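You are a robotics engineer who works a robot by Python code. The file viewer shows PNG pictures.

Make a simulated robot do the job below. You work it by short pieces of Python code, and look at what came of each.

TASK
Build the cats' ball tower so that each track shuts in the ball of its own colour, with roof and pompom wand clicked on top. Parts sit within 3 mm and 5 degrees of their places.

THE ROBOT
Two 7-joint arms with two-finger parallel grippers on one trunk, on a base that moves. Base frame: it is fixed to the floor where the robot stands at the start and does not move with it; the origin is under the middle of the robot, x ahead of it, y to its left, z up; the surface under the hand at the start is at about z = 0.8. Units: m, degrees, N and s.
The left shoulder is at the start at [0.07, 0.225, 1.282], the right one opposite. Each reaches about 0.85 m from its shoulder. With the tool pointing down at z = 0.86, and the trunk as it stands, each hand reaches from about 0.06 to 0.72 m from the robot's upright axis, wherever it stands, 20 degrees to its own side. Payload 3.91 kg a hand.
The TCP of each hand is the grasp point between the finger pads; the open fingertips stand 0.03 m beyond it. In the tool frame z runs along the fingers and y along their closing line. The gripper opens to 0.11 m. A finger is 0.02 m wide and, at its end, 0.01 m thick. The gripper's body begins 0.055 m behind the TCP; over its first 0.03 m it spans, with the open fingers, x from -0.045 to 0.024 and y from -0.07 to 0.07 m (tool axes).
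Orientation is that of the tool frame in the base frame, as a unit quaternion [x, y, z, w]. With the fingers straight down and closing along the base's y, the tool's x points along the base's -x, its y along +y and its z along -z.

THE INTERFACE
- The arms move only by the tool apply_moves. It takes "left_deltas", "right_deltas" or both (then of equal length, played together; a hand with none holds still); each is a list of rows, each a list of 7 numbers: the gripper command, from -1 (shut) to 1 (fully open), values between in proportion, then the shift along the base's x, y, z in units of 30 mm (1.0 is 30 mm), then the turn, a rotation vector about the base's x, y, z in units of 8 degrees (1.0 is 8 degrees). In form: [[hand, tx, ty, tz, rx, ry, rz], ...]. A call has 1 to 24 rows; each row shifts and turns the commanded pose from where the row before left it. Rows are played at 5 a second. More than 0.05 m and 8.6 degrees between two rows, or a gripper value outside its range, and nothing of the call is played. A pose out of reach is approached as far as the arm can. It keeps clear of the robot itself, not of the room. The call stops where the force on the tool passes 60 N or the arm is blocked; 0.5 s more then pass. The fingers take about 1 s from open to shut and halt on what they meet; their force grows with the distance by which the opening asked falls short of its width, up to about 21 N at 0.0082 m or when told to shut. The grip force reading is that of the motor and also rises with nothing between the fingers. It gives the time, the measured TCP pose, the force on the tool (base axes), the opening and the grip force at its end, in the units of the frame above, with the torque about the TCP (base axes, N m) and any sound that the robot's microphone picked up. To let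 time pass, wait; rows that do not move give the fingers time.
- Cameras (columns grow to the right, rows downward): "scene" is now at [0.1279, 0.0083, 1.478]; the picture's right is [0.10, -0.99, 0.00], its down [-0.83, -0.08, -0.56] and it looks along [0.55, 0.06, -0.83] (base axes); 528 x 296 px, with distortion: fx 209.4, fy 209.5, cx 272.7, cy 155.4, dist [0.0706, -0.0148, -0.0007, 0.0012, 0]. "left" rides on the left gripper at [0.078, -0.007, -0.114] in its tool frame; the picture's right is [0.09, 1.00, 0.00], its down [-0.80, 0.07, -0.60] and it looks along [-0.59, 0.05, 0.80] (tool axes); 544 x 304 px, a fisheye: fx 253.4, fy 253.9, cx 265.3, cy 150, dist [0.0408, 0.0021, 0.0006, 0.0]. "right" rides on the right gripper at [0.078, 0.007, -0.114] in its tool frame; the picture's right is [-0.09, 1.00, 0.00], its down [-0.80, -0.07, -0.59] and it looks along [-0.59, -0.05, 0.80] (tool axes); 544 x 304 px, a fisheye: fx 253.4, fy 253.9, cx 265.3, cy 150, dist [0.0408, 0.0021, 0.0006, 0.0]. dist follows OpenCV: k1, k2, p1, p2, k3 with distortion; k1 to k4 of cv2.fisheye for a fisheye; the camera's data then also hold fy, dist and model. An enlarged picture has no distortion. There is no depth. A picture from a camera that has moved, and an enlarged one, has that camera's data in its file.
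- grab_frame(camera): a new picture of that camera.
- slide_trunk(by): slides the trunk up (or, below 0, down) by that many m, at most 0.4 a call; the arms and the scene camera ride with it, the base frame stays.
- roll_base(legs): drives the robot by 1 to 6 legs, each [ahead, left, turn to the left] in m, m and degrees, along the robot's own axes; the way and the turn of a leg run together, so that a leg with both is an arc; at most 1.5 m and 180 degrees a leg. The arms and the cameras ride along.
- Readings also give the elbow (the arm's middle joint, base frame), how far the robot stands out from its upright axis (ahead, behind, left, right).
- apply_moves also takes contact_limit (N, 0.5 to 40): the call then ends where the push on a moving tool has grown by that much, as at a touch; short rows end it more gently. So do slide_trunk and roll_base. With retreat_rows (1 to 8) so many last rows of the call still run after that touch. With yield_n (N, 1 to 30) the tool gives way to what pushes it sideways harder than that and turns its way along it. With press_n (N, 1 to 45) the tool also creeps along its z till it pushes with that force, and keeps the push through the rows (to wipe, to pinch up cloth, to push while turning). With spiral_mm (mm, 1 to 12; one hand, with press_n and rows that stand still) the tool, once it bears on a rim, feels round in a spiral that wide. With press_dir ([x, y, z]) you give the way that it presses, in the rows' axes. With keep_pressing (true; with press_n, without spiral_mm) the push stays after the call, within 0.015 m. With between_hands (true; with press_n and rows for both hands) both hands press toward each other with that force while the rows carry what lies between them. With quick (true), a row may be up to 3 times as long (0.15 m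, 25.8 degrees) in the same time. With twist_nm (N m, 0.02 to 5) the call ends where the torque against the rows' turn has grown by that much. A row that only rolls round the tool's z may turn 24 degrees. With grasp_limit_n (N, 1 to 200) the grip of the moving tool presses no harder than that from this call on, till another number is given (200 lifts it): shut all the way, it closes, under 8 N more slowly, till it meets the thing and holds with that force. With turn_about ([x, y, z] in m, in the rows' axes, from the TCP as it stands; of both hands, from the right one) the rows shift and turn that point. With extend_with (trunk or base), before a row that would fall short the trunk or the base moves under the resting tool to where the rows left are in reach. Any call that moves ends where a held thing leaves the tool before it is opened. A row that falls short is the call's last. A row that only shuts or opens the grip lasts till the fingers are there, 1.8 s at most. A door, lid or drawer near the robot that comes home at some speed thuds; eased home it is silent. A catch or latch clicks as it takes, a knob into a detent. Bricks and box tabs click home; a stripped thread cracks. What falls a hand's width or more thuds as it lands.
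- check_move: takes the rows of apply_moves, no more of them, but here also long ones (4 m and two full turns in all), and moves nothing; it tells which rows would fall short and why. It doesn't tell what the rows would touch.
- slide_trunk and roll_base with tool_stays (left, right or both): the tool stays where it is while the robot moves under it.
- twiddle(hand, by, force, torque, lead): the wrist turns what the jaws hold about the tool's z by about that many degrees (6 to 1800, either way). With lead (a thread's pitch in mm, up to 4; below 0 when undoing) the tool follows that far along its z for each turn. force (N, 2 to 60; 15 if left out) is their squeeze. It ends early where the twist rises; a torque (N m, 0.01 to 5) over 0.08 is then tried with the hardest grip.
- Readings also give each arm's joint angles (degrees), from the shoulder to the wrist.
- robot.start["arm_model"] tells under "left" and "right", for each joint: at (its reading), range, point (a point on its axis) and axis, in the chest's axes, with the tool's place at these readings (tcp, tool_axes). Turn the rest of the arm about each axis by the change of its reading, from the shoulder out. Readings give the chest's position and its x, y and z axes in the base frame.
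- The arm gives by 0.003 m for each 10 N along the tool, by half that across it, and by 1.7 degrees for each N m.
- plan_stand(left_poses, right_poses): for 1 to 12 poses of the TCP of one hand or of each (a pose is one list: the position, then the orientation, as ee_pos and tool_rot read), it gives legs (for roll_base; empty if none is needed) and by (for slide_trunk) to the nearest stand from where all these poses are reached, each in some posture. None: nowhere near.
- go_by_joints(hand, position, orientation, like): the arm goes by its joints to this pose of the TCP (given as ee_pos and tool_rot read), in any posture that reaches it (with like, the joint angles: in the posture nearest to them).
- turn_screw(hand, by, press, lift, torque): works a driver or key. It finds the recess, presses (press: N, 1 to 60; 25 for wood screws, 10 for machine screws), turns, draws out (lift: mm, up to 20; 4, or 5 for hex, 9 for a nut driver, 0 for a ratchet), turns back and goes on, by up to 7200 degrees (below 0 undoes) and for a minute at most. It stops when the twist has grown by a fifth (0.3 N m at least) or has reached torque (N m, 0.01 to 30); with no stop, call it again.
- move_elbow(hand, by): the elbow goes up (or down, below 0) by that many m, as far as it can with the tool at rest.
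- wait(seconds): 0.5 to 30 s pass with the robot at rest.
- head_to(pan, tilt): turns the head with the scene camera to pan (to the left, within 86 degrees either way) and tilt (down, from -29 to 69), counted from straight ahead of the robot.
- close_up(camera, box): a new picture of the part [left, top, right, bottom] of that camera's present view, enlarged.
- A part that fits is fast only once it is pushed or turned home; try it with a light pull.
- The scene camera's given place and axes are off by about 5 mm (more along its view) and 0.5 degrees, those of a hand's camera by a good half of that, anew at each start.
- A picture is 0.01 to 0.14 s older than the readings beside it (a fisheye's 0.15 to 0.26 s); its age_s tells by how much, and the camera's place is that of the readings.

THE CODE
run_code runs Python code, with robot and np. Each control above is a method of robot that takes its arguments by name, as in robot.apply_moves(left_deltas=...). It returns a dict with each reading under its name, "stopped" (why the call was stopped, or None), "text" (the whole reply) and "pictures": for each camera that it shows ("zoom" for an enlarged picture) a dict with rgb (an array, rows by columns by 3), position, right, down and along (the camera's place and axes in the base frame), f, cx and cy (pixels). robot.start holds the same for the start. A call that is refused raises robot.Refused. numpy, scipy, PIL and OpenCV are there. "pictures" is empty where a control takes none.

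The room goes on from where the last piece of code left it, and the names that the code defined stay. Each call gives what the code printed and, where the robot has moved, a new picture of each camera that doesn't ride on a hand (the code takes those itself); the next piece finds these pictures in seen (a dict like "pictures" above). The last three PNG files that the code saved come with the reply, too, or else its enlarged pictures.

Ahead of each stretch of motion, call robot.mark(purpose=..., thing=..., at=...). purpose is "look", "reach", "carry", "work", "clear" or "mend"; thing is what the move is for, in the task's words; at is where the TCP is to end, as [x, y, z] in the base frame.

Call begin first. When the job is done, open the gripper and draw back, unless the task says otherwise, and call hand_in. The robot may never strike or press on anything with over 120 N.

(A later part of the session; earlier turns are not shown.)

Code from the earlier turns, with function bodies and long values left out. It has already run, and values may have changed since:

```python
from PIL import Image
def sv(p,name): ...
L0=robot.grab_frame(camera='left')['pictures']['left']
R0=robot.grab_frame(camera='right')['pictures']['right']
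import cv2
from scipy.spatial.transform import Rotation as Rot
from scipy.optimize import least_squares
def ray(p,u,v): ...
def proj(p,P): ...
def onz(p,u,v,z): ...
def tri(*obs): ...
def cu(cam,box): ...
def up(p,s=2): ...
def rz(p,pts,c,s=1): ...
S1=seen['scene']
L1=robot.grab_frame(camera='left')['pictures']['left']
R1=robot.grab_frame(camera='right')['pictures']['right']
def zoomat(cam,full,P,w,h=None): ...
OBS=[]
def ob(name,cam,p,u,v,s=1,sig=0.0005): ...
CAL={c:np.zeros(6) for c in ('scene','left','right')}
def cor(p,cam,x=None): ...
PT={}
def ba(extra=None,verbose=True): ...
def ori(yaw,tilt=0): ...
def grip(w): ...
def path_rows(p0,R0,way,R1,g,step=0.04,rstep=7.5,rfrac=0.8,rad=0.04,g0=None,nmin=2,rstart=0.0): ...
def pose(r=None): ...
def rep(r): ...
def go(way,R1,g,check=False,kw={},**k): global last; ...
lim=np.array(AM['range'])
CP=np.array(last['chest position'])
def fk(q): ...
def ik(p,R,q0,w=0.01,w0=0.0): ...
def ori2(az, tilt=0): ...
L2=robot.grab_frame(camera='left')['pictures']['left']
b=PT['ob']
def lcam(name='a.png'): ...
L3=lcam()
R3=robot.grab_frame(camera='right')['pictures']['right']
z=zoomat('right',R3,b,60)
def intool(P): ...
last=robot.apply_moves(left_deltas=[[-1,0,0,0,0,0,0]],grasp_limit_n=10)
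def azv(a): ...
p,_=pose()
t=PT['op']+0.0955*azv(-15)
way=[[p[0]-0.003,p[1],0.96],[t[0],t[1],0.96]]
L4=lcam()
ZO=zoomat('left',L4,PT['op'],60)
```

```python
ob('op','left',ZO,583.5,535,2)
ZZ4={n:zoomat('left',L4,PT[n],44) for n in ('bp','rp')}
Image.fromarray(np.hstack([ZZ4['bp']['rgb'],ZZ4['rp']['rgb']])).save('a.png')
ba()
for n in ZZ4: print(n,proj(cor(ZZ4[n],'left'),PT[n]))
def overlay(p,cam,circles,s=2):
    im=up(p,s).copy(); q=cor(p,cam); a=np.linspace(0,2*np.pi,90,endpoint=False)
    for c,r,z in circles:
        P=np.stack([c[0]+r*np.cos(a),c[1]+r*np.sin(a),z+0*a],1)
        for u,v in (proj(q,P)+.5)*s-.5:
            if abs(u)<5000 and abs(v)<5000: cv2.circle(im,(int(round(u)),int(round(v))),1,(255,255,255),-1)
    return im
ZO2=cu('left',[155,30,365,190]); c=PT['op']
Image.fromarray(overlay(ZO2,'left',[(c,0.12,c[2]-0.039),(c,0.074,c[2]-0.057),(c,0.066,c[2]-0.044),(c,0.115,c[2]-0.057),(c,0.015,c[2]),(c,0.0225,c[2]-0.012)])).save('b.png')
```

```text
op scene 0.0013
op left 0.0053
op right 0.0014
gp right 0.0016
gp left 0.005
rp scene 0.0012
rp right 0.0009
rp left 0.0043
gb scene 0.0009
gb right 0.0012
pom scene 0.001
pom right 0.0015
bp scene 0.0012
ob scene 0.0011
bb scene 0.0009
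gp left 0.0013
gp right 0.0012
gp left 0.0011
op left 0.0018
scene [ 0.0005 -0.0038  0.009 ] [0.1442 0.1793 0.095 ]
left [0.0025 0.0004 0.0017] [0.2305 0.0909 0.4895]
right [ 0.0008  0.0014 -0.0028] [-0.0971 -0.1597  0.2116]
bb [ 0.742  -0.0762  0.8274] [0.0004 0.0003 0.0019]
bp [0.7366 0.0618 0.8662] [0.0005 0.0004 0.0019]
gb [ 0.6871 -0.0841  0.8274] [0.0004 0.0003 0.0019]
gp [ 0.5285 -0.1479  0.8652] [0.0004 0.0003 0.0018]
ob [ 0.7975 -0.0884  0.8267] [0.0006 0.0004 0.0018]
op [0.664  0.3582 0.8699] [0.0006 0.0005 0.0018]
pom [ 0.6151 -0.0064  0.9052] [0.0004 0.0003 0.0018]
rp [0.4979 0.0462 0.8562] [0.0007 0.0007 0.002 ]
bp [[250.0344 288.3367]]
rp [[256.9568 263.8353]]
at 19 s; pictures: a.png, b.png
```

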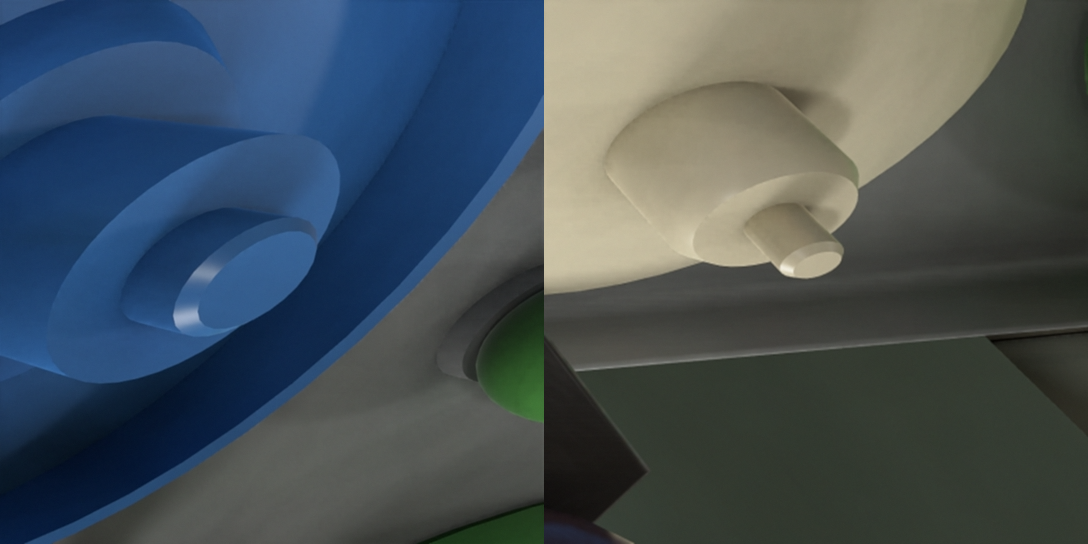

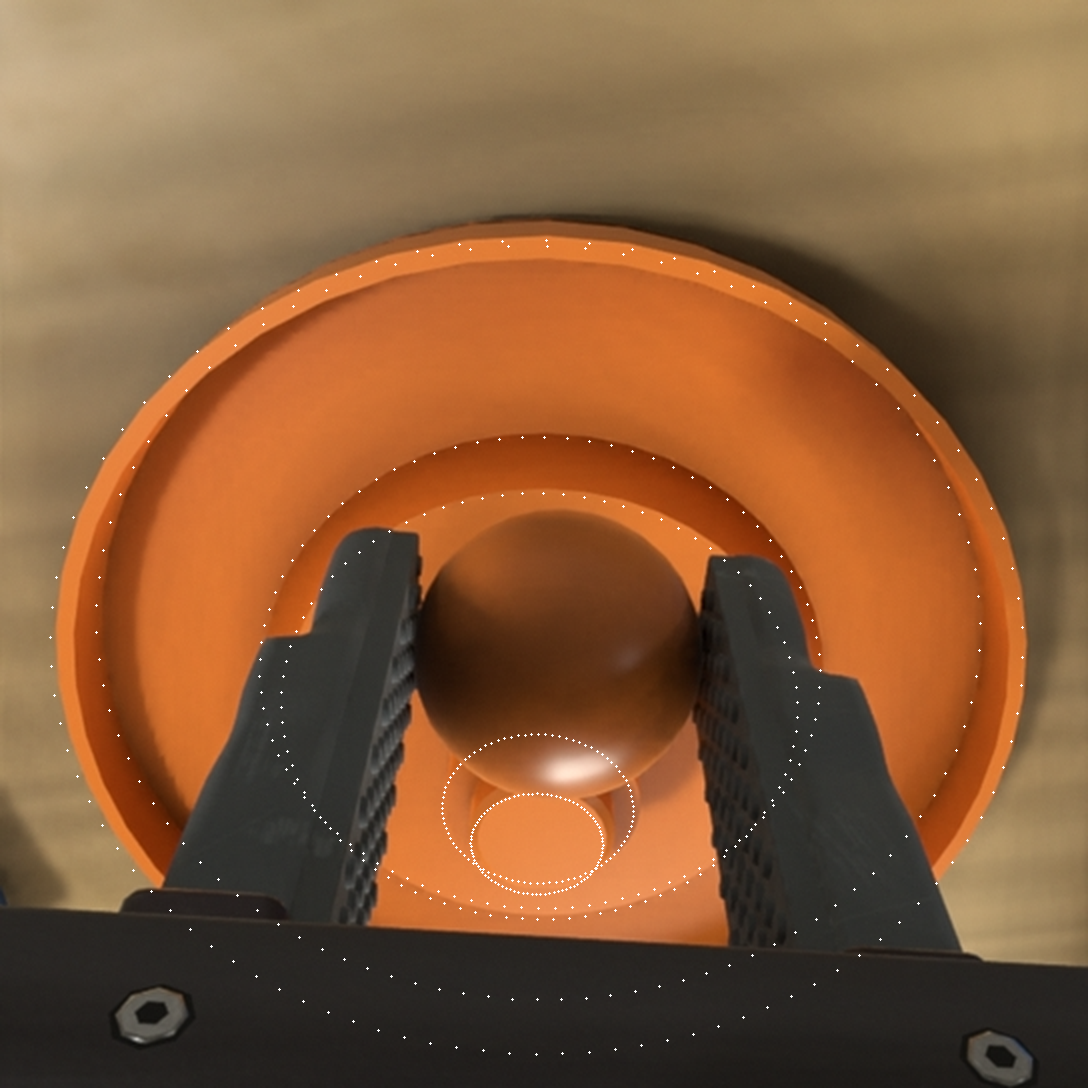

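```python
ob('bp','left',ZZ4['bp'],257,280); ob('rp','left',ZZ4['rp'],817-544,264)
p,R=pose()
CT={k:v for k,v in L4.items() if k!='rgb'}; CT['position']=R.inv().apply(L4['position']-p)
for k in ('right','down','along'): CT[k]=R.inv().apply(L4[k])
print(CT)
CT['position']=np.array([0.078,-0.007,-0.114])*0+CT['position']
def tl(z):
    q={k:v for k,v in z.items()}
    for k in ('position','right','down','along'): q[k]=CT[k]
    return q
for q in (CT,cor(CT,'left')):
    print([onz(q,(u+.5)/2-.5,(v+.5)/2-.5,0.03) for u,v in [(425,201),(426,248),(626,217),(616,266),(347,198),(352,246),(700,224),(688,271)]])
print(onz(tl(ZO2),558/2,655/2,0.02),onz(cor(tl(ZO2),'left'),558/2,655/2,0.02))
VW={}
def vkey(p): return tuple(np.round(p['position'],3))
def ba(extra=None,show=None):
    names=sorted({o[0] for o in OBS if sum(1 for k in OBS if k[0]==o[0])>1}); cams=list(CAL)
    vs=[]
    for o in OBS:
        if vkey(o[2]) not in vs: vs.append(vkey(o[2]))
    n0=18+3*len(names)
    x0=np.concatenate([CAL[c] for c in cams]+[tri(*[(o[2],o[3],o[4]) for o in OBS if o[0]==n])[0] for n in names]+[np.zeros(6*len(vs))])
    O=[o for o in OBS if o[0] in names]
    Ms=np.array([np.stack([o[2]['right'],o[2]['down'],o[2]['along']],1) for o in O]); rs=[ray(o[2],o[3],o[4]) for o in O]
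    o0=np.array([r[0] for r in rs]); d0=np.array([r[1] for r in rs])
    ci=[cams.index(o[1]) for o in O]; vi=[vs.index(vkey(o[2])) for o in O]; pi=[names.index(o[0]) for o in O]
    sv_=np.array([[0.003]*3+[np.radians(.25)]*3 if i<3 else [0.0008]*3+[np.radians(.15)]*3 for i in range(len(vs))])
    sc=np.array([[0.004*k]*3+[np.radians(.4)*k]*3 for k in (1,.5,.5)])
    def f(x,rp=False):
        C=x[:18].reshape(3,6);P=x[18:n0].reshape(-1,3);V=x[n0:].reshape(-1,6)
        T=C[ci]+V[vi]
        o=o0+np.einsum('nij,nj->ni',Ms,T[:,:3]); d=d0+np.cross(np.einsum('nij,nj->ni',Ms,T[:,3:]),d0)
        e=np.cross(d,P[pi]-o)
        if rp: print('max res',np.linalg.norm(e,axis=1).max())
        q=cor(CT,'left',C[1]); m=np.mean([onz(q,(u+.5)/2-.5,(v+.5)/2-.5,0.03) for u,v in [(425,201),(426,248),(626,217),(616,266)]],0)
        res=np.r_[e.ravel()/0.0004,(C/sc).ravel(),(V/sv_).ravel(),m[0]/0.001,m[1]/0.0004]
        if extra: res=np.r_[res,extra(dict(zip(names,P)))]
        return res
    r=least_squares(f,x0,x_scale=0.001); f(r.x,True)
    sd=np.sqrt(np.diag(np.linalg.inv(r.jac.T@r.jac))); print('chi2',2*r.cost)
    for i,c in enumerate(cams): CAL[c]=r.x[6*i:6*i+6]; print(c,CAL[c][:3],np.degrees(CAL[c][3:]))
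    for i,n in enumerate(names):
        PT[n]=r.x[18+3*i:21+3*i]
        if show is None or n in show: print(n,PT[n],sd[18+3*i:21+3*i])
    for i,v in enumerate(vs):
        VW[v]=r.x[n0+6*i:n0+6*i+6]
        if show is None: print(v,VW[v][:3],np.degrees(VW[v][3:]))
ba()
for z in (0.864,0.867,0.870): print(onz(cor(ZO,'left'),583.5/2-.25,535/2-.25,z))
```

```text
{'position': array([ 0.0804, -0.006 , -0.1138]), 'right': array([0.0874, 0.9961, 0.0012]), 'down': array([-0.8004,  0.0709, -0.5953]), 'along': array([-0.5931,  0.0511,  0.8034]), 'f': 253.4, 'cx': 265.3, 'cy': 150.0, 'fy': 253.9, 'dist': array([0.0408, 0.0021, 0.0006, 0.    ]), 'model': 'fisheye', 'age_s': 0.198}
[array([ 0.0102, -0.0336,  0.03  ]), array([-0.0071, -0.0336,  0.03  ]), array([0.0101, 0.0305, 0.03  ]), array([-0.0087,  0.0305,  0.03  ]), array([ 0.0099, -0.0594,  0.03  ]), array([-0.0081, -0.0595,  0.03  ]), array([0.0104, 0.0558, 0.03  ]), array([-0.0081,  0.0564,  0.03  ])]
[array([ 0.0107, -0.0302,  0.03  ]), array([-0.0064, -0.0303,  0.03  ]), array([0.01  , 0.0332, 0.03  ]), array([-0.0085,  0.0332,  0.03  ]), array([ 0.0106, -0.0557,  0.03  ]), array([-0.0071, -0.0559,  0.03  ]), array([0.0101, 0.0584, 0.03  ]), array([-0.0082,  0.0589,  0.03  ])]
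[-0.0012 -0.0012  0.02  ] [-0.0009  0.0017  0.02  ]
max res 0.0010357566382815319
chi2 63.81900554820843
scene [ 0.0035 -0.0039  0.0072] [ 0.0808 -0.0758 -0.0174]
left [0.0016 0.0005 0.0009] [0.098  0.0519 0.2537]
right [ 0.0006  0.002  -0.0021] [-0.1397 -0.0605  0.0321]
bb [ 0.7427 -0.0761  0.8266] [0.0008 0.0006 0.0016]
bp [0.7371 0.0625 0.8648] [0.0007 0.0006 0.0015]
gb [ 0.6877 -0.0842  0.8267] [0.0008 0.0006 0.0015]
gp [ 0.529  -0.1486  0.8649] [0.0008 0.0007 0.0015]
ob [ 0.7974 -0.088   0.8272] [0.0009 0.0007 0.0016]
op [0.6629 0.3597 0.8697] [0.0009 0.0009 0.0015]
pom [ 0.6151 -0.0066  0.9046] [0.0007 0.0006 0.0014]
rp [0.4973 0.0451 0.8565] [0.0008 0.0007 0.0015]
(np.float64(0.128), np.float64(0.008), np.float64(1.478)) [ 0.001  -0.0017  0.0005] [-0.0529 -0.0728  0.0898]
(np.float64(0.308), np.float64(0.294), np.float64(1.25)) [ 0.0002  0.0013 -0.0005] [-0.1025 -0.0452  0.0372]
(np.float64(0.343), np.float64(-0.134), np.float64(1.201)) [-0.0022 -0.0019 -0.0003] [-0.0167  0.0384  0.1483]
(np.float64(0.199), np.float64(-0.084), np.float64(1.483)) [ 0.0001 -0.      0.0003] [ 0.0304  0.0156 -0.0348]
(np.float64(0.493), np.float64(0.017), np.float64(1.251)) [ 0.0007 -0.0006 -0.0001] [0.068  0.1021 0.1505]
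(np.float64(0.306), np.float64(-0.368), np.float64(1.199)) [ 0.0002  0.0005 -0.0003] [-0.0726 -0.0479 -0.0353]
(np.float64(0.788), np.float64(-0.075), np.float64(1.163)) [ 0.0008 -0.0008 -0.    ] [0.1478 0.1626 0.0194]
(np.float64(0.877), np.float64(-0.103), np.float64(0.958)) [0.0006 0.0001 0.    ] [-0.0083  0.0521  0.0043]
(np.float64(0.834), np.float64(0.322), np.float64(1.071)) [-0.0005  0.0008  0.0002] [-0.0653 -0.1371 -0.0234]
[0.6596 0.359  0.864 ]
[0.6621 0.3585 0.867 ]
[0.6646 0.3579 0.87  ]
at 19 s; pictures: none, as the robot has not moved
```

```python
g=robot.grab_frame(camera='left'); print(g.keys(), g['text'])
p,R=pose(robot.start); CT['position']=R.inv().apply(L0['position']-p)
for k in ('right','down','along'): CT[k]=R.inv().apply(L0[k])
print(CT)
MT=np.stack([CT['right'],CT['down'],CT['along']],1)
def campose(L):
    R=Rot.from_matrix(np.stack([L['right'],L['down'],L['along']],1)@MT.T); return L['position']-R.apply(CT['position']),R
for L in (L1,L2,L3,L4,g['pictures']['left']):
    p,R=campose(L); print(p,R.as_quat())
ba()
```

```text
dict_keys(['stopped', 'text', 'taken', 'pictures']) taken
{'position': array([ 0.0771, -0.0069, -0.1109]), 'right': array([ 0.0887,  0.996 , -0.0017]), 'down': array([-0.8011,  0.0703, -0.5943]), 'along': array([-0.5918,  0.0541,  0.8042]), 'f': 253.4, 'cx': 265.3, 'cy': 150.0, 'fy': 253.9, 'dist': array([0.0408, 0.0021, 0.0006, 0.    ]), 'model': 'fisheye', 'age_s': 0.198}
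[ 0.563  -0.0164  1.1399] [ 0.2611  0.9653 -0.0011 -0.001 ]
[ 0.7122 -0.062   1.0518] [ 0.9914 -0.1307  0.0003  0.0004]
[ 0.8008 -0.0894  0.8472] [ 0.9916 -0.1292  0.0001 -0.0022]
[0.7572 0.336  0.9606] [ 0.9913 -0.1317 -0.0015 -0.0005]
[0.7572 0.336  0.9606] [ 0.9913 -0.1317 -0.0015 -0.0005]
max res 0.0010120761233432302
chi2 60.88243647616383
scene [ 0.0033 -0.0035  0.0076] [ 0.0743 -0.0483 -0.0103]
left [ 0.0019 -0.0002  0.0014] [0.0935 0.0458 0.2662]
right [ 0.0004  0.0018 -0.0018] [-0.1418 -0.0851  0.032 ]
bb [ 0.7428 -0.0764  0.8257] [0.0008 0.0006 0.0016]
bp [0.7372 0.0622 0.8639] [0.0007 0.0006 0.0015]
gb [ 0.6877 -0.0845  0.8258] [0.0008 0.0006 0.0015]
gp [ 0.529  -0.1489  0.864 ] [0.0008 0.0007 0.0015]
ob [ 0.7976 -0.0884  0.8262] [0.0009 0.0007 0.0016]
op [0.663  0.3595 0.8687] [0.0009 0.0009 0.0015]
pom [ 0.6152 -0.0067  0.9037] [0.0007 0.0006 0.0014]
rp [0.4973 0.0449 0.8556] [0.0008 0.0007 0.0015]
(np.float64(0.128), np.float64(0.008), np.float64(1.478)) [ 0.001  -0.0016  0.0006] [-0.0487 -0.0701  0.0923]
(np.float64(0.308), np.float64(0.294), np.float64(1.25)) [-0.0002  0.0014 -0.0002] [-0.1133 -0.0626  0.0318]
(np.float64(0.343), np.float64(-0.134), np.float64(1.201)) [-0.0021 -0.0021 -0.0001] [-0.0112  0.0357  0.1563]
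(np.float64(0.199), np.float64(-0.084), np.float64(1.483)) [ 0.0001 -0.      0.0003] [ 0.028   0.0185 -0.0347]
(np.float64(0.493), np.float64(0.017), np.float64(1.251)) [ 0.0005 -0.0004 -0.    ] [0.0435 0.065  0.142 ]
(np.float64(0.306), np.float64(-0.368), np.float64(1.199)) [ 0.0002  0.0004 -0.0003] [-0.0757 -0.0607 -0.0383]
(np.float64(0.788), np.float64(-0.075), np.float64(1.163)) [ 0.0007 -0.0007  0.    ] [0.1361 0.1625 0.0218]
(np.float64(0.877), np.float64(-0.103), np.float64(0.958)) [0.0005 0.0001 0.    ] [-0.0103  0.0479  0.0039]
(np.float64(0.834), np.float64(0.322), np.float64(1.071)) [-0.0007  0.0008  0.0002] [-0.0703 -0.1599 -0.0189]
at 19 s; pictures: none, as the robot has not moved
```

```python
MP={'left':np.array([0.078,-0.007,-0.114]),'right':np.array([0.078,0.007,-0.114])}
EE={vkey(L0):([0.3848,0.3006,1.1384],[0,1,0,-0.001]),vkey(R0):([0.4199,-0.1407,1.0883],[0.001,1,-0.001,0]),vkey(L1):([0.563,-0.0139,1.138],[0.26,0.966,-0.001,-0.001]),vkey(R1):([0.3688,-0.4134,1.0878],[0.26,0.966,-0.001,-0.001]),
 vkey(L2):([0.7095,-0.0608,1.0484],[0.992,-0.13,0,0.001]),vkey(L3):([0.7992,-0.0886,0.846],[0.992,-0.129,0,-0.002]),vkey(L4):([0.7543,0.3373,0.9577],[0.991,-0.131,-0.001,0.001])}
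for P_,c in [(L0,'left'),(L1,'left'),(L2,'left'),(L3,'left'),(L4,'left'),(R0,'right'),(R1,'right')]:
    e,q=EE[vkey(P_)]; R=Rot.from_quat(q); print(c,P_['position']-e-R.apply(MP[c]), R.inv().apply(P_['along']),R.inv().apply(P_['right']))
print(R1['position'],R3['position'],robot.grab_frame(camera='right')['pictures']['right']['position'],last['right_ee_pos'],last['chest position'])
print(S1['position'],seen['scene']['position'],L3['position'])
OBS_keep=list(OBS); CT_keep=dict(CT)
def refix(p,c):
    if vkey(p) not in EE: return p
    e,q=EE[vkey(p)]; p=dict(p); p['position']=e+Rot.from_quat(q).apply(MP[c]); return p
OBS[:]=[(o[0],o[1],refix(o[2],o[1]))+o[3:] for o in OBS_keep]; CT['position']=MP['left']
ba()
```

```text
left [ 0.0009  0.0001 -0.0031] [-0.5918  0.0541  0.8042] [ 0.0887  0.996  -0.0017]
left [ 0.0009 -0.0027 -0.0011] [-0.5919  0.0524  0.8042] [ 0.0862  0.9963 -0.0015]
left [ 0.0017 -0.0013  0.0004] [-0.5916  0.0522  0.8046] [ 0.0872  0.9962 -0.0005]
left [ 0.0007 -0.0008 -0.0019] [-0.5917  0.0534  0.8043] [ 0.0882  0.9962 -0.0012]
left [ 0.0021 -0.0016 -0.0002] [-0.5931  0.0511  0.8034] [0.0874 0.9961 0.0012]
right [ 0.0013 -0.0002 -0.0017] [-0.5912 -0.0498  0.805 ] [-0.0863  0.9963 -0.0018]
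right [ 0.0012 -0.0002 -0.0026] [-0.5912 -0.0517  0.8048] [-0.0889  0.996  -0.0012]
[ 0.3063 -0.3682  1.1993] [ 0.3062 -0.3684  1.1993] [ 0.3065 -0.3677  1.1994] [0.37, -0.4138, 1.0889] [0.0823, -0.0808, 1.2832]
[ 0.1994 -0.0835  1.483 ] [ 0.2004 -0.0818  1.4831] [ 0.877  -0.103   0.9581]
max res 0.0009531523515649562
chi2 54.07097399149099
scene [ 0.0017 -0.003   0.0063] [ 0.064  -0.0575 -0.0248]
left [ 0.0018 -0.0005  0.001 ] [0.0911 0.0486 0.2434]
right [ 0.0008  0.0007 -0.0012] [-0.1199 -0.0959 -0.0056]
bb [ 0.7414 -0.075   0.826 ] [0.0008 0.0006 0.0016]
bp [0.7357 0.0638 0.8642] [0.0007 0.0006 0.0015]
gb [ 0.6863 -0.0831  0.826 ] [0.0008 0.0006 0.0015]
gp [ 0.5275 -0.1476  0.8643] [0.0008 0.0007 0.0015]
ob [ 0.7963 -0.087   0.8264] [0.0009 0.0007 0.0016]
op [0.6614 0.3612 0.8691] [0.0009 0.0009 0.0015]
pom [ 0.6137 -0.0052  0.904 ] [0.0007 0.0006 0.0014]
rp [0.4956 0.0464 0.856 ] [0.0008 0.0007 0.0015]
(np.float64(0.128), np.float64(0.008), np.float64(1.478)) [ 0.001  -0.0013  0.0003] [-0.0541 -0.0612  0.0891]
(np.float64(0.307), np.float64(0.294), np.float64(1.253)) [0.001  0.0002 0.0013] [-0.0484  0.0151  0.0523]
(np.float64(0.342), np.float64(-0.133), np.float64(1.202)) [-0.0014 -0.002  -0.0001] [-0.0164  0.0488  0.1746]
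(np.float64(0.199), np.float64(-0.084), np.float64(1.483)) [-0.     -0.      0.0002] [ 0.0285  0.0139 -0.0356]
(np.float64(0.492), np.float64(0.019), np.float64(1.252)) [ 0.     -0.0004  0.0003] [ 0.0541 -0.0195  0.1115]
(np.float64(0.305), np.float64(-0.368), np.float64(1.202)) [ 0.0002  0.0003 -0.0002] [-0.0615 -0.0715 -0.066 ]
(np.float64(0.787), np.float64(-0.074), np.float64(1.162)) [ 0.0007 -0.0004 -0.0003] [0.0942 0.1601 0.0135]
(np.float64(0.876), np.float64(-0.102), np.float64(0.96)) [0.0003 0.0001 0.    ] [-0.0134  0.027   0.002 ]
(np.float64(0.832), np.float64(0.324), np.float64(1.072)) [-0.0007  0.0008  0.0001] [-0.0847 -0.1448 -0.009 ]
at 19 s; pictures: none, as the robot has not moved
```

```python
t=PT['op']+0.096*azv(-15)
robot.mark(purpose='carry',thing='orange ball',at=[float(t[0]),float(t[1]),0.852])
go([[t[0],t[1],0.8515]],ori2(-15),-1,step=0.03)
L=lcam('a.png')
if last['stopped'] is None and abs(last['left_contact_force'][2])<6:
    robot.mark(purpose='clear',thing='orange ball',at=[float(t[0]),float(t[1]),0.96])
    last=robot.apply_moves(left_deltas=[[grip(0.052),0,0,0,0,0,0]]); rep(last)
    L=lcam('b.png')
```

```text
clock: 20.2
left_ee_pos: [0.7543, 0.3348, 0.851]
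left_tool_rot: [0.991, -0.131, -0.001, 0.001]
left_contact_force: [-0.3, -0.4, -0.6]
left_wrist_torque: [-0.04, -0.01, 0.0]
left_width: 0.0367
left_finger_force: 10.0
left_joint angles: [76.2, 68.0, -120.6, 38.4, -55.5, 28.8, -93.8]
left_elbow: [0.4933, 0.254, 1.2391]
left joints allow a turn about the tool's z of: [90.0, -300.0]
clock: 21.0
left_ee_pos: [0.7534, 0.3351, 0.852]
left_tool_rot: [0.991, -0.131, -0.001, 0.001]
left_contact_force: [-0.1, 0.0, 1.0]
left_mean force: [0.26, 0.35, 0.14]
left_wrist_torque: [-0.02, 0.04, -0.01]
left_width: 0.0516
left_finger_force: 0.0
left_joint angles: [76.4, 68.2, -120.5, 38.8, -55.7, 28.5, -93.9]
left_elbow: [0.4918, 0.2526, 1.2412]
left joints allow a turn about the tool's z of: [90.0, -300.0]
at 21 s; pictures: scene, a.png, b.png
```

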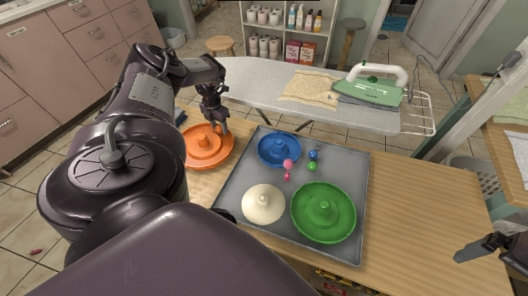

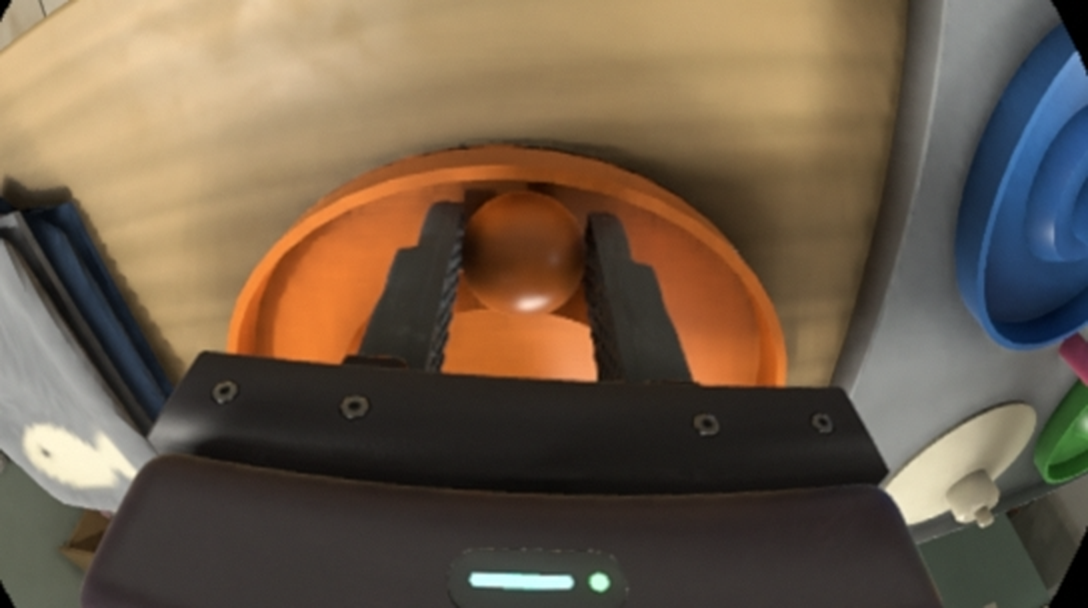

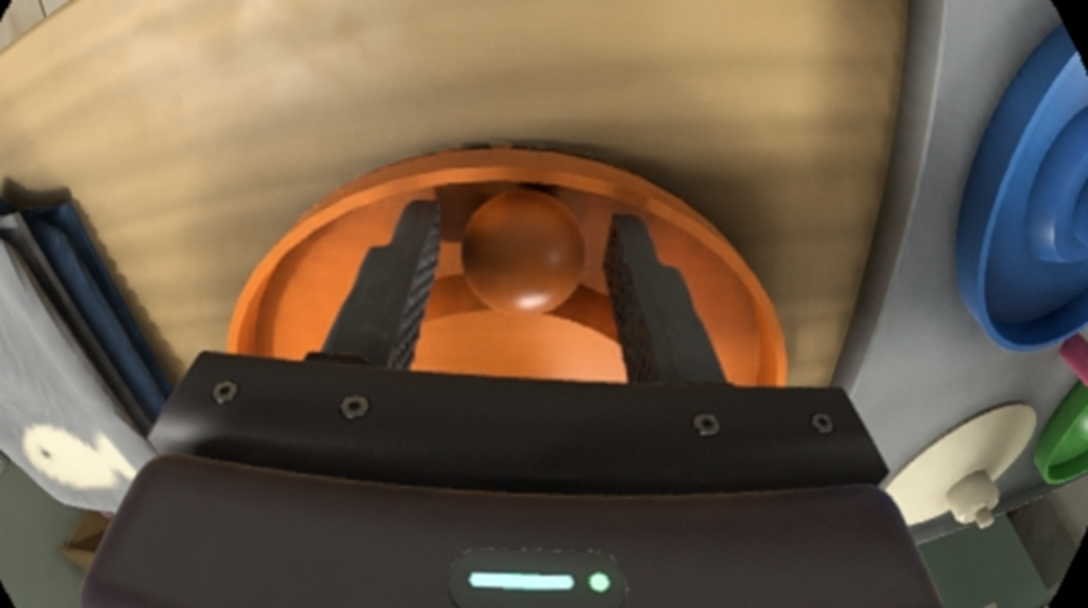

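```python
def go(way,R1,g,check=False,kw={},g0=None,ng0=4,**k):
    global last
    p0,R0=pose(); rows=path_rows(p0,R0,way,R1 if R1 is not None else R0,g,**k)
    if g0 is not None:
        for r_ in rows[:ng0]: r_[0]=g0
    assert len(rows)<=24,len(rows)
    c=robot.check_move(left_deltas=rows)['text']
    if check or 'every row is in reach' not in c: print('CHECK',len(rows),c); return None
    last=robot.apply_moves(left_deltas=rows,**kw); rep(last); return last
def eefix(z):
    p,R=pose(); z=dict(z); z['position']=p+R.apply(MP['left']); return z
p,_=pose(); g=PT['gp']
robot.mark(purpose='reach',thing='green track',at=[float(g[0]),float(g[1]),0.855])
go([[p[0],p[1],1.0],[g[0],g[1],1.0],[g[0],g[1],0.915]],ori2(-15),grip(0.075),g0=grip(0.052),rad=0.06,step=0.045)
L5=lcam(); ZG=zoomat('left',L5,g,70); sv({'rgb':up(ZG)},'b.png'); print(proj(cor(eefix(ZG),'left'),g)*2)
```

```text
clock: 26.1
left_ee_pos: [0.5283, -0.1466, 0.9163]
left_tool_rot: [0.991, -0.13, 0.002, -0.003]
left_contact_force: [-0.2, 0.5, 0.5]
left_wrist_torque: [-0.02, -0.03, 0.01]
left_width: 0.075
left_finger_force: 0.0
left_joint angles: [102.2, 37.4, -125.5, 110.3, -60.7, -0.6, -5.0]
left_elbow: [0.5515, 0.1025, 1.3281]
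left joints allow a turn about the tool's z of: [170.0, -180.0]
[[528.9813 528.549 ]]
at 26 s; pictures: scene, a.png, b.png
```

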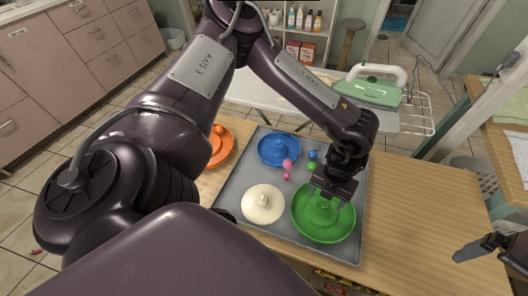

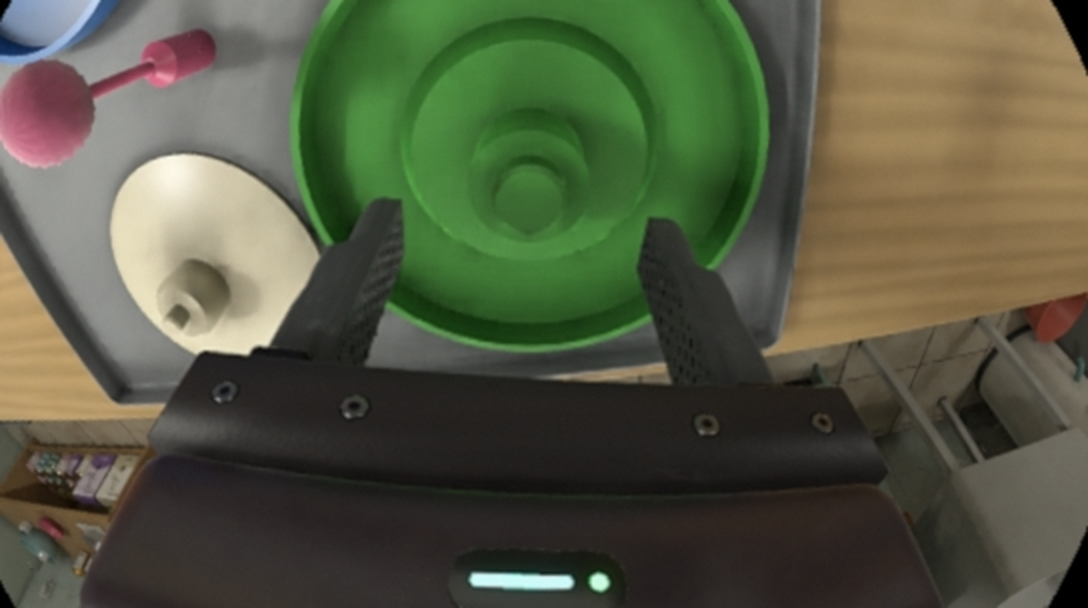

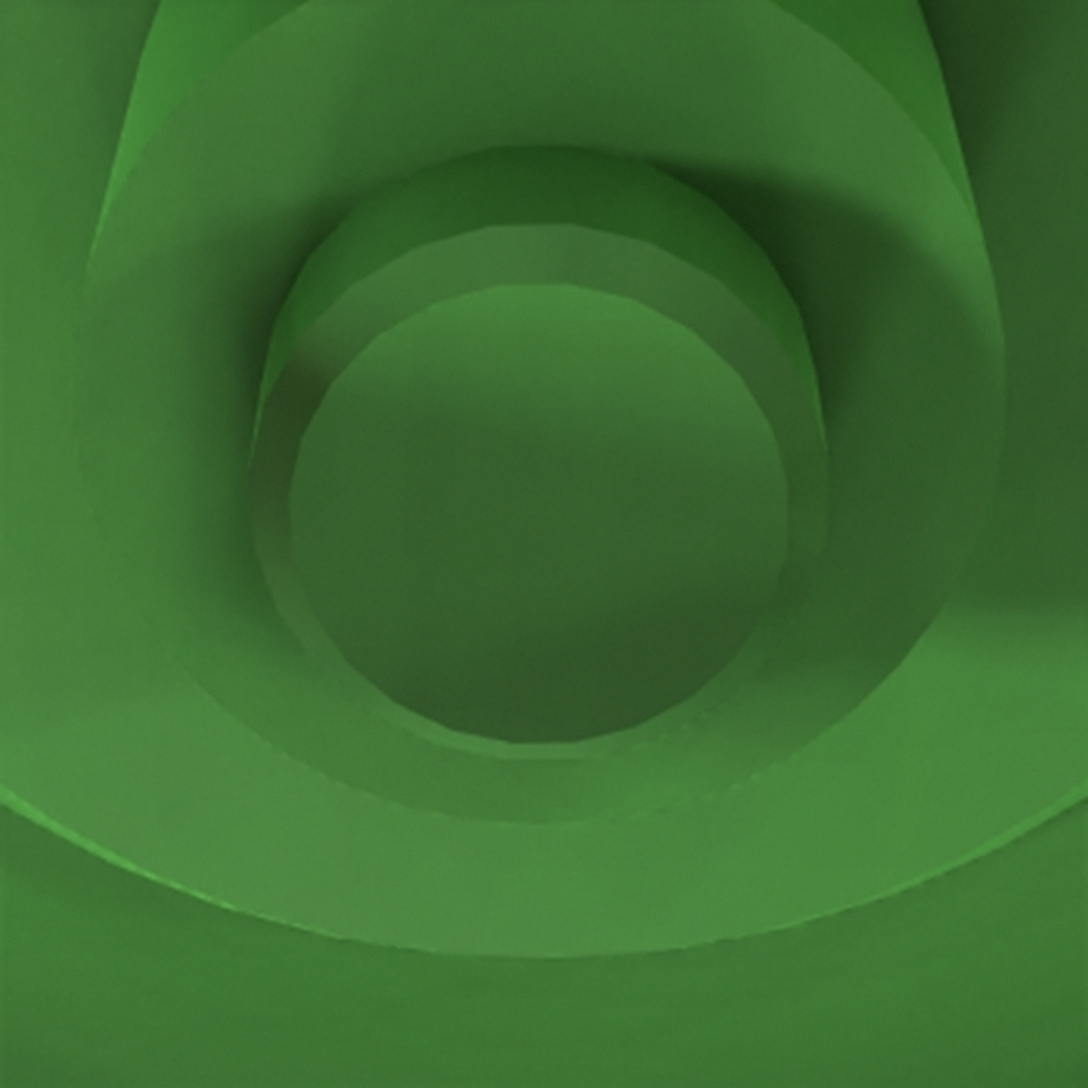

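```python
ob('gp','left',eefix(ZG),539,520,2)
ZW2=eefix(cu('left',[55,0,125,60])); ZW2['rgb'].shape
ZRf=eefix(zoomat('left',L5,PT['rp']-[0,0,0.012],60))
Image.fromarray(np.hstack([ZW2['rgb'],ZRf['rgb']])).save('b.png')
ba(show=['gp','op']); g=PT['gp']
go([[g[0],g[1],0.854]],ori2(-15),grip(0.075),step=0.03)
if last['stopped'] is None:
    last=robot.apply_moves(left_deltas=[[-1,0,0,0,0,0,0]],grasp_limit_n=200); rep(last)
L6=lcam(); Pgrasp=pose()
```

```text
max res 0.0009456865959152198
chi2 54.293116732280296
scene [ 0.0018 -0.003   0.0062] [ 0.0645 -0.0611 -0.0404]
left [ 0.0018 -0.0005  0.0011] [0.0949 0.0521 0.2304]
right [ 0.0007  0.0008 -0.0011] [-0.1261 -0.0899 -0.0158]
gp [ 0.5276 -0.1477  0.8642] [0.0007 0.0006 0.0014]
op [0.6613 0.3611 0.869 ] [0.0009 0.0009 0.0015]
clock: 27.1
left_ee_pos: [0.5273, -0.1477, 0.8538]
left_tool_rot: [0.991, -0.13, 0.003, -0.004]
left_contact_force: [-0.1, 0.0, 0.3]
left_wrist_torque: [-0.01, -0.01, 0.0]
left_width: 0.075
left_finger_force: 0.0
left_joint angles: [91.7, 35.3, -124.9, 103.2, -56.7, -6.4, -9.1]
left_elbow: [0.5519, 0.0908, 1.2758]
left joints allow a turn about the tool's z of: [170.0, -190.0]
clock: 28.3
left_ee_pos: [0.5288, -0.1471, 0.8546]
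left_tool_rot: [0.991, -0.13, -0.001, -0.001]
left_contact_force: [-0.4, -0.4, 1.7]
left_mean force: [-0.01, 0.12, 1.18]
left_wrist_torque: [0.21, -0.04, 0.06]
left_width: 0.0448
left_finger_force: 20.6
left_joint angles: [91.7, 35.7, -124.8, 103.1, -56.6, -6.1, -9.6]
left_elbow: [0.5537, 0.0902, 1.2764]
left joints allow a turn about the tool's z of: [170.0, -190.0]
at 28 s; pictures: scene, b.png, a.png
```

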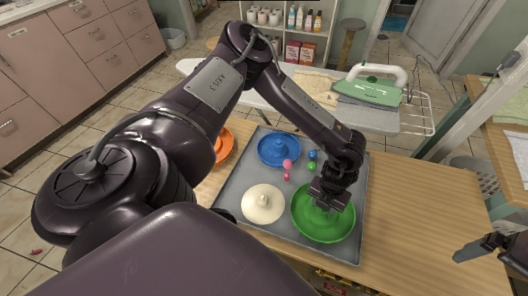

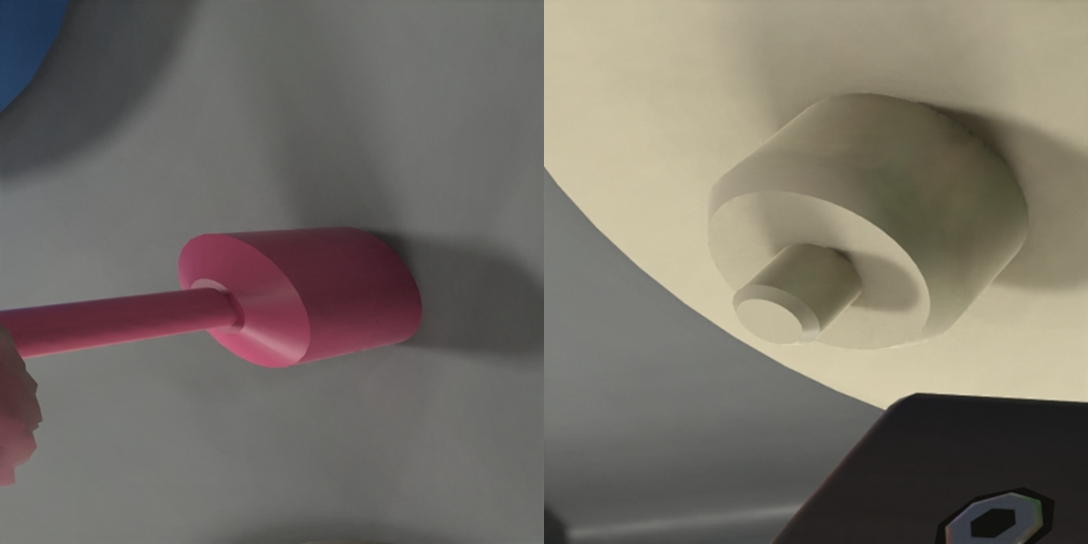

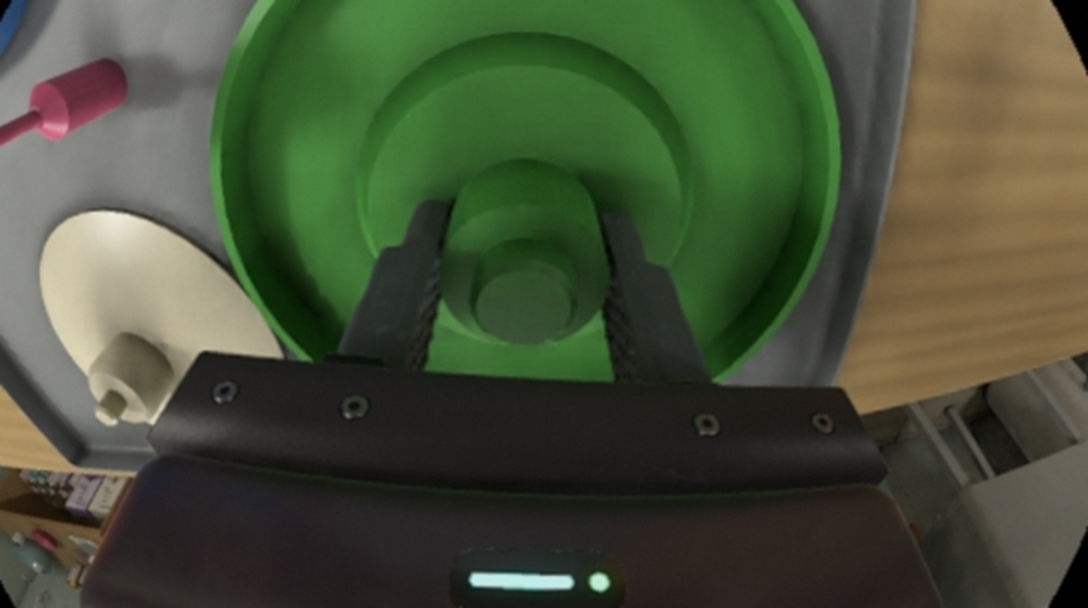

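```python
ob('rp','left',ZRf,769-544,321)
ZH0=cu('left',[170,10,355,190])
p,_=pose(); t=PT['op']
robot.mark(purpose='carry',thing='green track',at=[float(t[0]),float(t[1]),0.91])
go([[p[0],p[1],1.015],[t[0],t[1],1.015],[t[0]+0.001,t[1],0.937]],ori2(-15),-1,rad=0.045,step=0.04)
L7=lcam(); ZH1=cu('left',[170,10,355,190])
Image.fromarray(np.hstack([ZH0['rgb'],ZH1['rgb']])).save('b.png')
S=robot.grab_frame(camera='scene')['pictures']['scene']; ZS8=zoomat('scene',S,t,100); sv({'rgb':up(ZS8)},'c.png')
```

```text
CHECK 21 left hand would fall short: row 11, 12, 13, 14, 15, 16, 17, 18 (row 11: joint 3, 5 at its end (1 is at the shoulder); short by 0.026 m and 0.0 degrees; another posture of the arm reaches the last pose; with extend_with the robot looks for a place from which the rows are in reach)
at 28 s; pictures: scene, a.png, b.png, c.png
```

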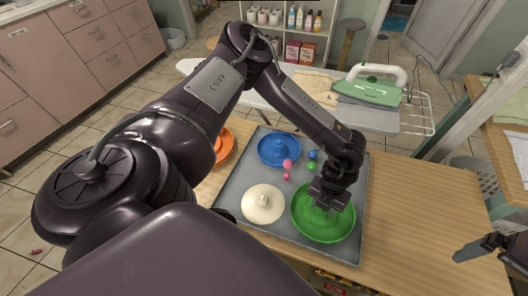

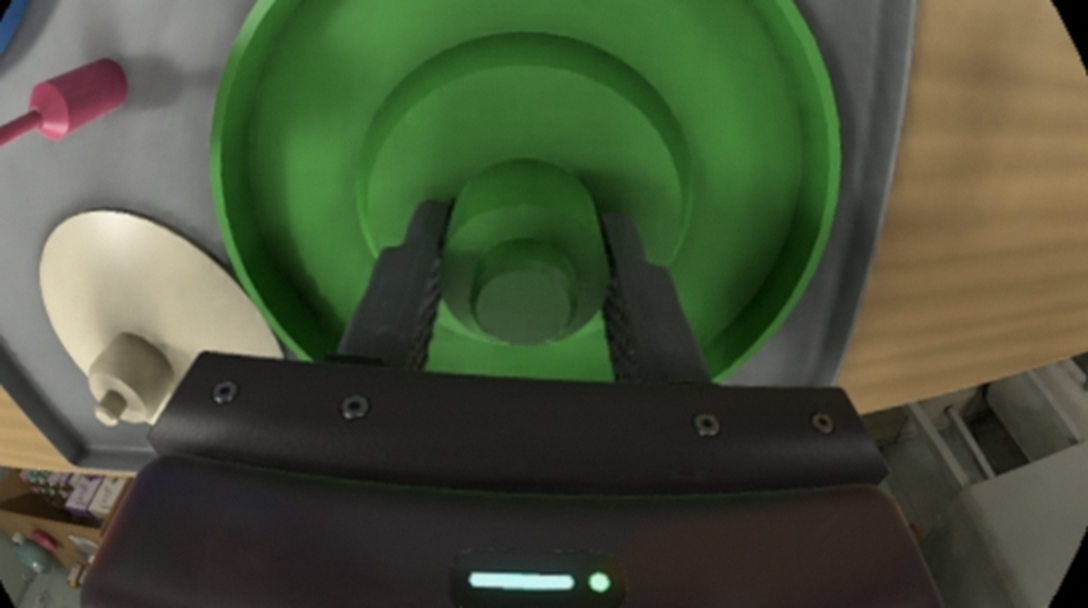

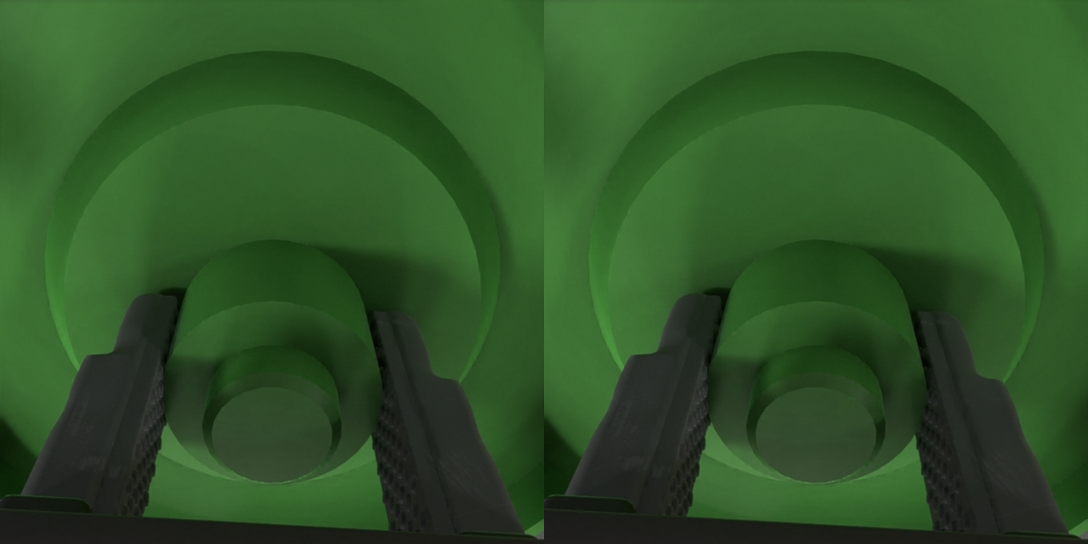

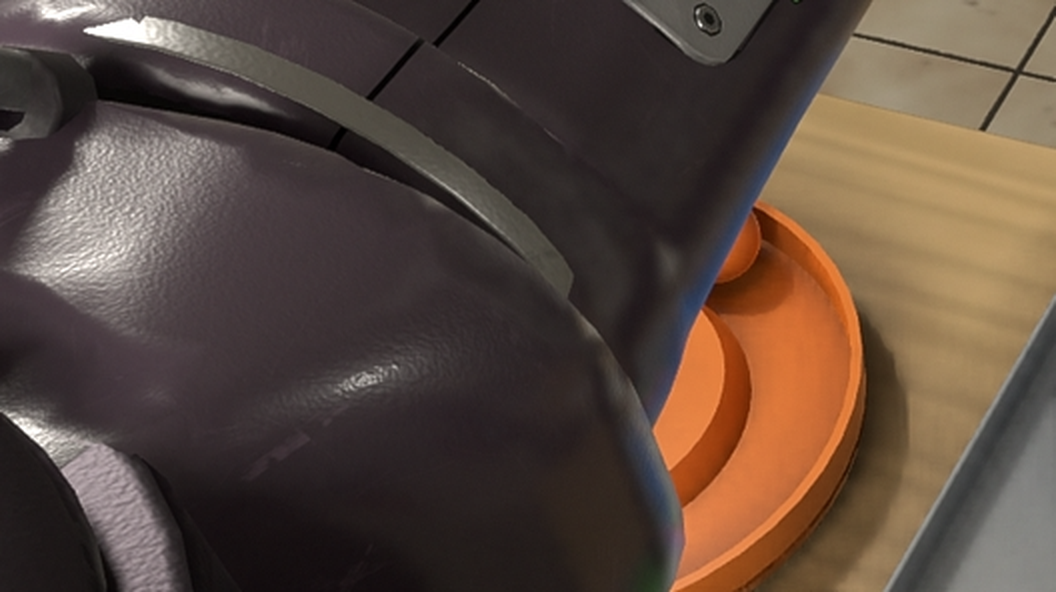

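```python
p,_=pose(); t=PT['op']
for n,way,az in [('low near',[[p[0],p[1],0.945],[0.45,-0.02,0.945],[0.50,0.15,0.945],[t[0],t[1],0.945],[t[0],t[1],0.91]],0),
 ('over, sink',[[p[0],p[1],1.0],[0.60,0.13,1.0],[t[0],t[1],0.945],[t[0],t[1],0.91]],0),
 ('far',[[p[0],p[1],1.0],[0.68,0.12,1.0],[t[0],t[1],0.945],[t[0],t[1],0.91]],0),
 ('direct low, up',[[t[0],t[1],0.91],[t[0],t[1],1.07]],0),
 ]:
    print(n); go(way,ori2(az),-1,rad=0.045,step=0.048,check=True)
def circle(pT,R,dz=0):
    global CP
    C0=CP.copy(); CP=C0+[0,0,dz]; out=[]
    for j5 in (-80,-70,-60,-45,-30):
        S=[]
        for q0 in ([100,70,-130,70,j5,15,-80],[30,70,-70,70,j5,15,-80],[-30,70,-20,70,j5,15,-80],[10,110,-50,70,j5,15,-80],[90,110,-110,70,j5,15,-80]):
            def f(q):
                P,M,_=fk(q); return np.r_[(P-pT)*10,Rot.from_matrix(M@R.as_matrix().T).as_rotvec()*3,(q[4]-j5)/50]
            r=least_squares(f,np.array(q0,float),bounds=(lim[:,0],lim[:,1]),x_scale=50,max_nfev=60)
            if r.cost<1e-5 and not any(np.abs(r.x-s).max()<5 for s in S): S.append(r.x)
        print('  ',j5,[list(map(int,s[[0,1,2,3,5]])) for s in S])
    CP=C0
for z,dz in [(0.91,0),(0.96,0),(1.04,0),(0.91,0.12),(1.04,0.12),(1.04,0.15)]:
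    print(z,dz); circle(np.array([t[0],t[1],z]),ori2(0),dz)
```

```text
low near
CHECK 17 every row is in reach
over, sink
CHECK 17 left hand would fall short: row 9, 10, 11, 12, 13, 14, 15 (row 9: joint 3, 5 at its end (1 is at the shoulder); short by 0.009 m and 0.0 degrees; another posture of the arm reaches the last pose; with extend_with the robot looks for a place from which the rows are in reach)
far
CHECK 17 every row is in reach
direct low, up
CHECK 17 every row is in reach
0.91 0
   -80 [[-37, 76, 31, 65, -6]]
   -70 [[99, 96, -120, 69, 6]]
   -60 [[24, 96, -57, 72, 15]]
   -45 [[-11, 104, -36, 76, 24]]
   -30 [[-25, 112, -35, 79, 29]]
0.96 0
   -80 [[95, 98, -106, 71, 2]]
   -70 [[41, 100, -64, 74, 13]]
   -60 [[13, 104, -47, 77, 20]]
   -45 [[-5, 112, -42, 81, 28]]
   -30 [[-16, 119, -43, 83, 33]]
1.04 0
   -80 [[34, 105, -48, 76, 15]]
   -70 [[17, 111, -43, 79, 24]]
   -60 [[8, 116, -42, 82, 30]]
   -45 [[-2, 124, -44, 85, 37]]
   -30 [[-10, 129, -48, 87, 41]]
0.91 0.12
   -80 []
   -70 [[-4, 64, 1, 46, -16]]
   -60 [[3, 74, -30, 51, 3]]
   -45 [[48, 81, -96, 57, 18]]
   -30 []
1.04 0.12
   -80 [[135, 101, -142, 67, -4], [-44, 78, 37, 67, -4]]
   -70 [[83, 96, -105, 70, 7]]
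   -60 [[20, 98, -54, 73, 16]]
   -45 [[-9, 106, -38, 77, 25]]
   -30 [[-22, 113, -37, 80, 30]]
1.04 0.15
   -80 [[-27, 73, 24, 62, -11]]
   -70 [[-50, 82, 31, 66, 3]]
   -60 [[40, 93, -72, 70, 13]]
   -45 [[-16, 101, -31, 74, 23]]
   -30 [[-30, 109, -31, 76, 28]]
at 28 s; pictures: scene
```

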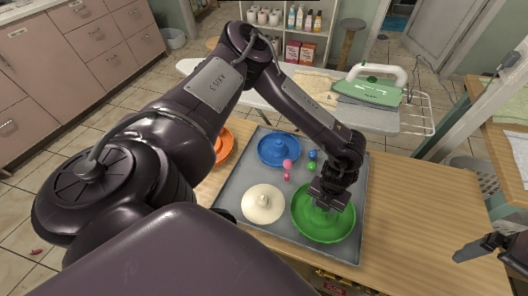

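```python
robot.mark(purpose='carry',thing='green track',at=[float(t[0]),float(t[1]),0.91])
r=go([[p[0],p[1],1.005],[0.69,0.12,1.005],[t[0]+0.001,t[1],0.95],[t[0]+0.001,t[1],0.932]],ori2(0),-1,rad=0.04,step=0.04)
if r:
    L7=lcam(); ZH1=cu('left',[170,10,355,190])
    Image.fromarray(np.hstack([ZH0['rgb'],ZH1['rgb']])).save('b.png')
    S=robot.grab_frame(camera='scene')['pictures']['scene']; ZS8=zoomat('scene',S,t,100); sv({'rgb':up(ZS8)},'c.png')
```

```text
CHECK 20 left hand would fall short: row 15, 16 (row 15: joint 5 at its end (1 is at the shoulder); short by 0.03 m and 1.0 degrees; another posture of the arm reaches the last pose; with extend_with the robot looks for a place from which the rows are in reach)
at 28 s; pictures: scene
```

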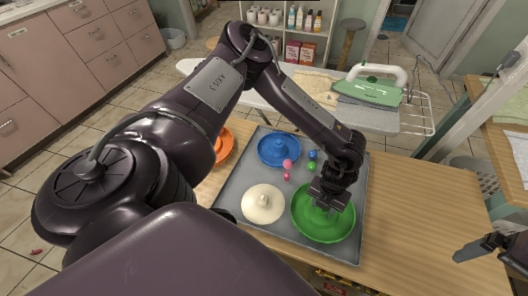

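```python
robot.mark(purpose='carry',thing='green track',at=[float(t[0]),float(t[1]),0.91])
last=robot.slide_trunk(by=0.11); rep(last); print(last['chest position'],last['trunk travel left (down, up)'])
p,_=pose()
r=go([[p[0],p[1],1.005],[0.665,0.135,1.005],[t[0]+0.001,t[1],0.95],[t[0]+0.001,t[1],0.932]],ori2(0),-1,rad=0.03,step=0.04)
if r:
    L7=lcam(); ZH1=cu('left',[170,10,355,190])
    Image.fromarray(np.hstack([ZH0['rgb'],ZH1['rgb']])).save('b.png')
    S=robot.grab_frame(camera='scene')['pictures']['scene']; ZS8=zoomat('scene',S,t,100); sv({'rgb':up(ZS8)},'c.png')
```

```text
clock: 30.2
left_ee_pos: [0.5275, -0.1479, 0.9626]
left_tool_rot: [0.991, -0.131, -0.002, 0.0]
left_contact_force: [-0.4, 0.2, -1.7]
left_wrist_torque: [-0.01, -0.03, 0.01]
left_width: 0.0448
left_finger_force: 20.9
left_joint angles: [92.2, 35.5, -125.5, 103.5, -56.2, -5.9, -9.2]
left_elbow: [0.5528, 0.0892, 1.3915]
[0.0833, -0.0826, 1.3897] [-0.887, 0.053]
clock: 34.1
left_ee_pos: [0.6634, 0.3614, 0.9326]
left_tool_rot: [1.0, 0.0, 0.002, 0.0]
left_contact_force: [-0.5, -0.3, -2.3]
left_wrist_torque: [0.01, -0.03, 0.0]
left_width: 0.0448
left_finger_force: 21.5
left_joint angles: [81.5, 86.6, -126.7, 64.6, -47.1, 17.0, -74.7]
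left_elbow: [0.4304, 0.3184, 1.375]
left joints allow a turn about the tool's z of: [100.0, -250.0]
at 34 s; pictures: scene, a.png, b.png, c.png
```

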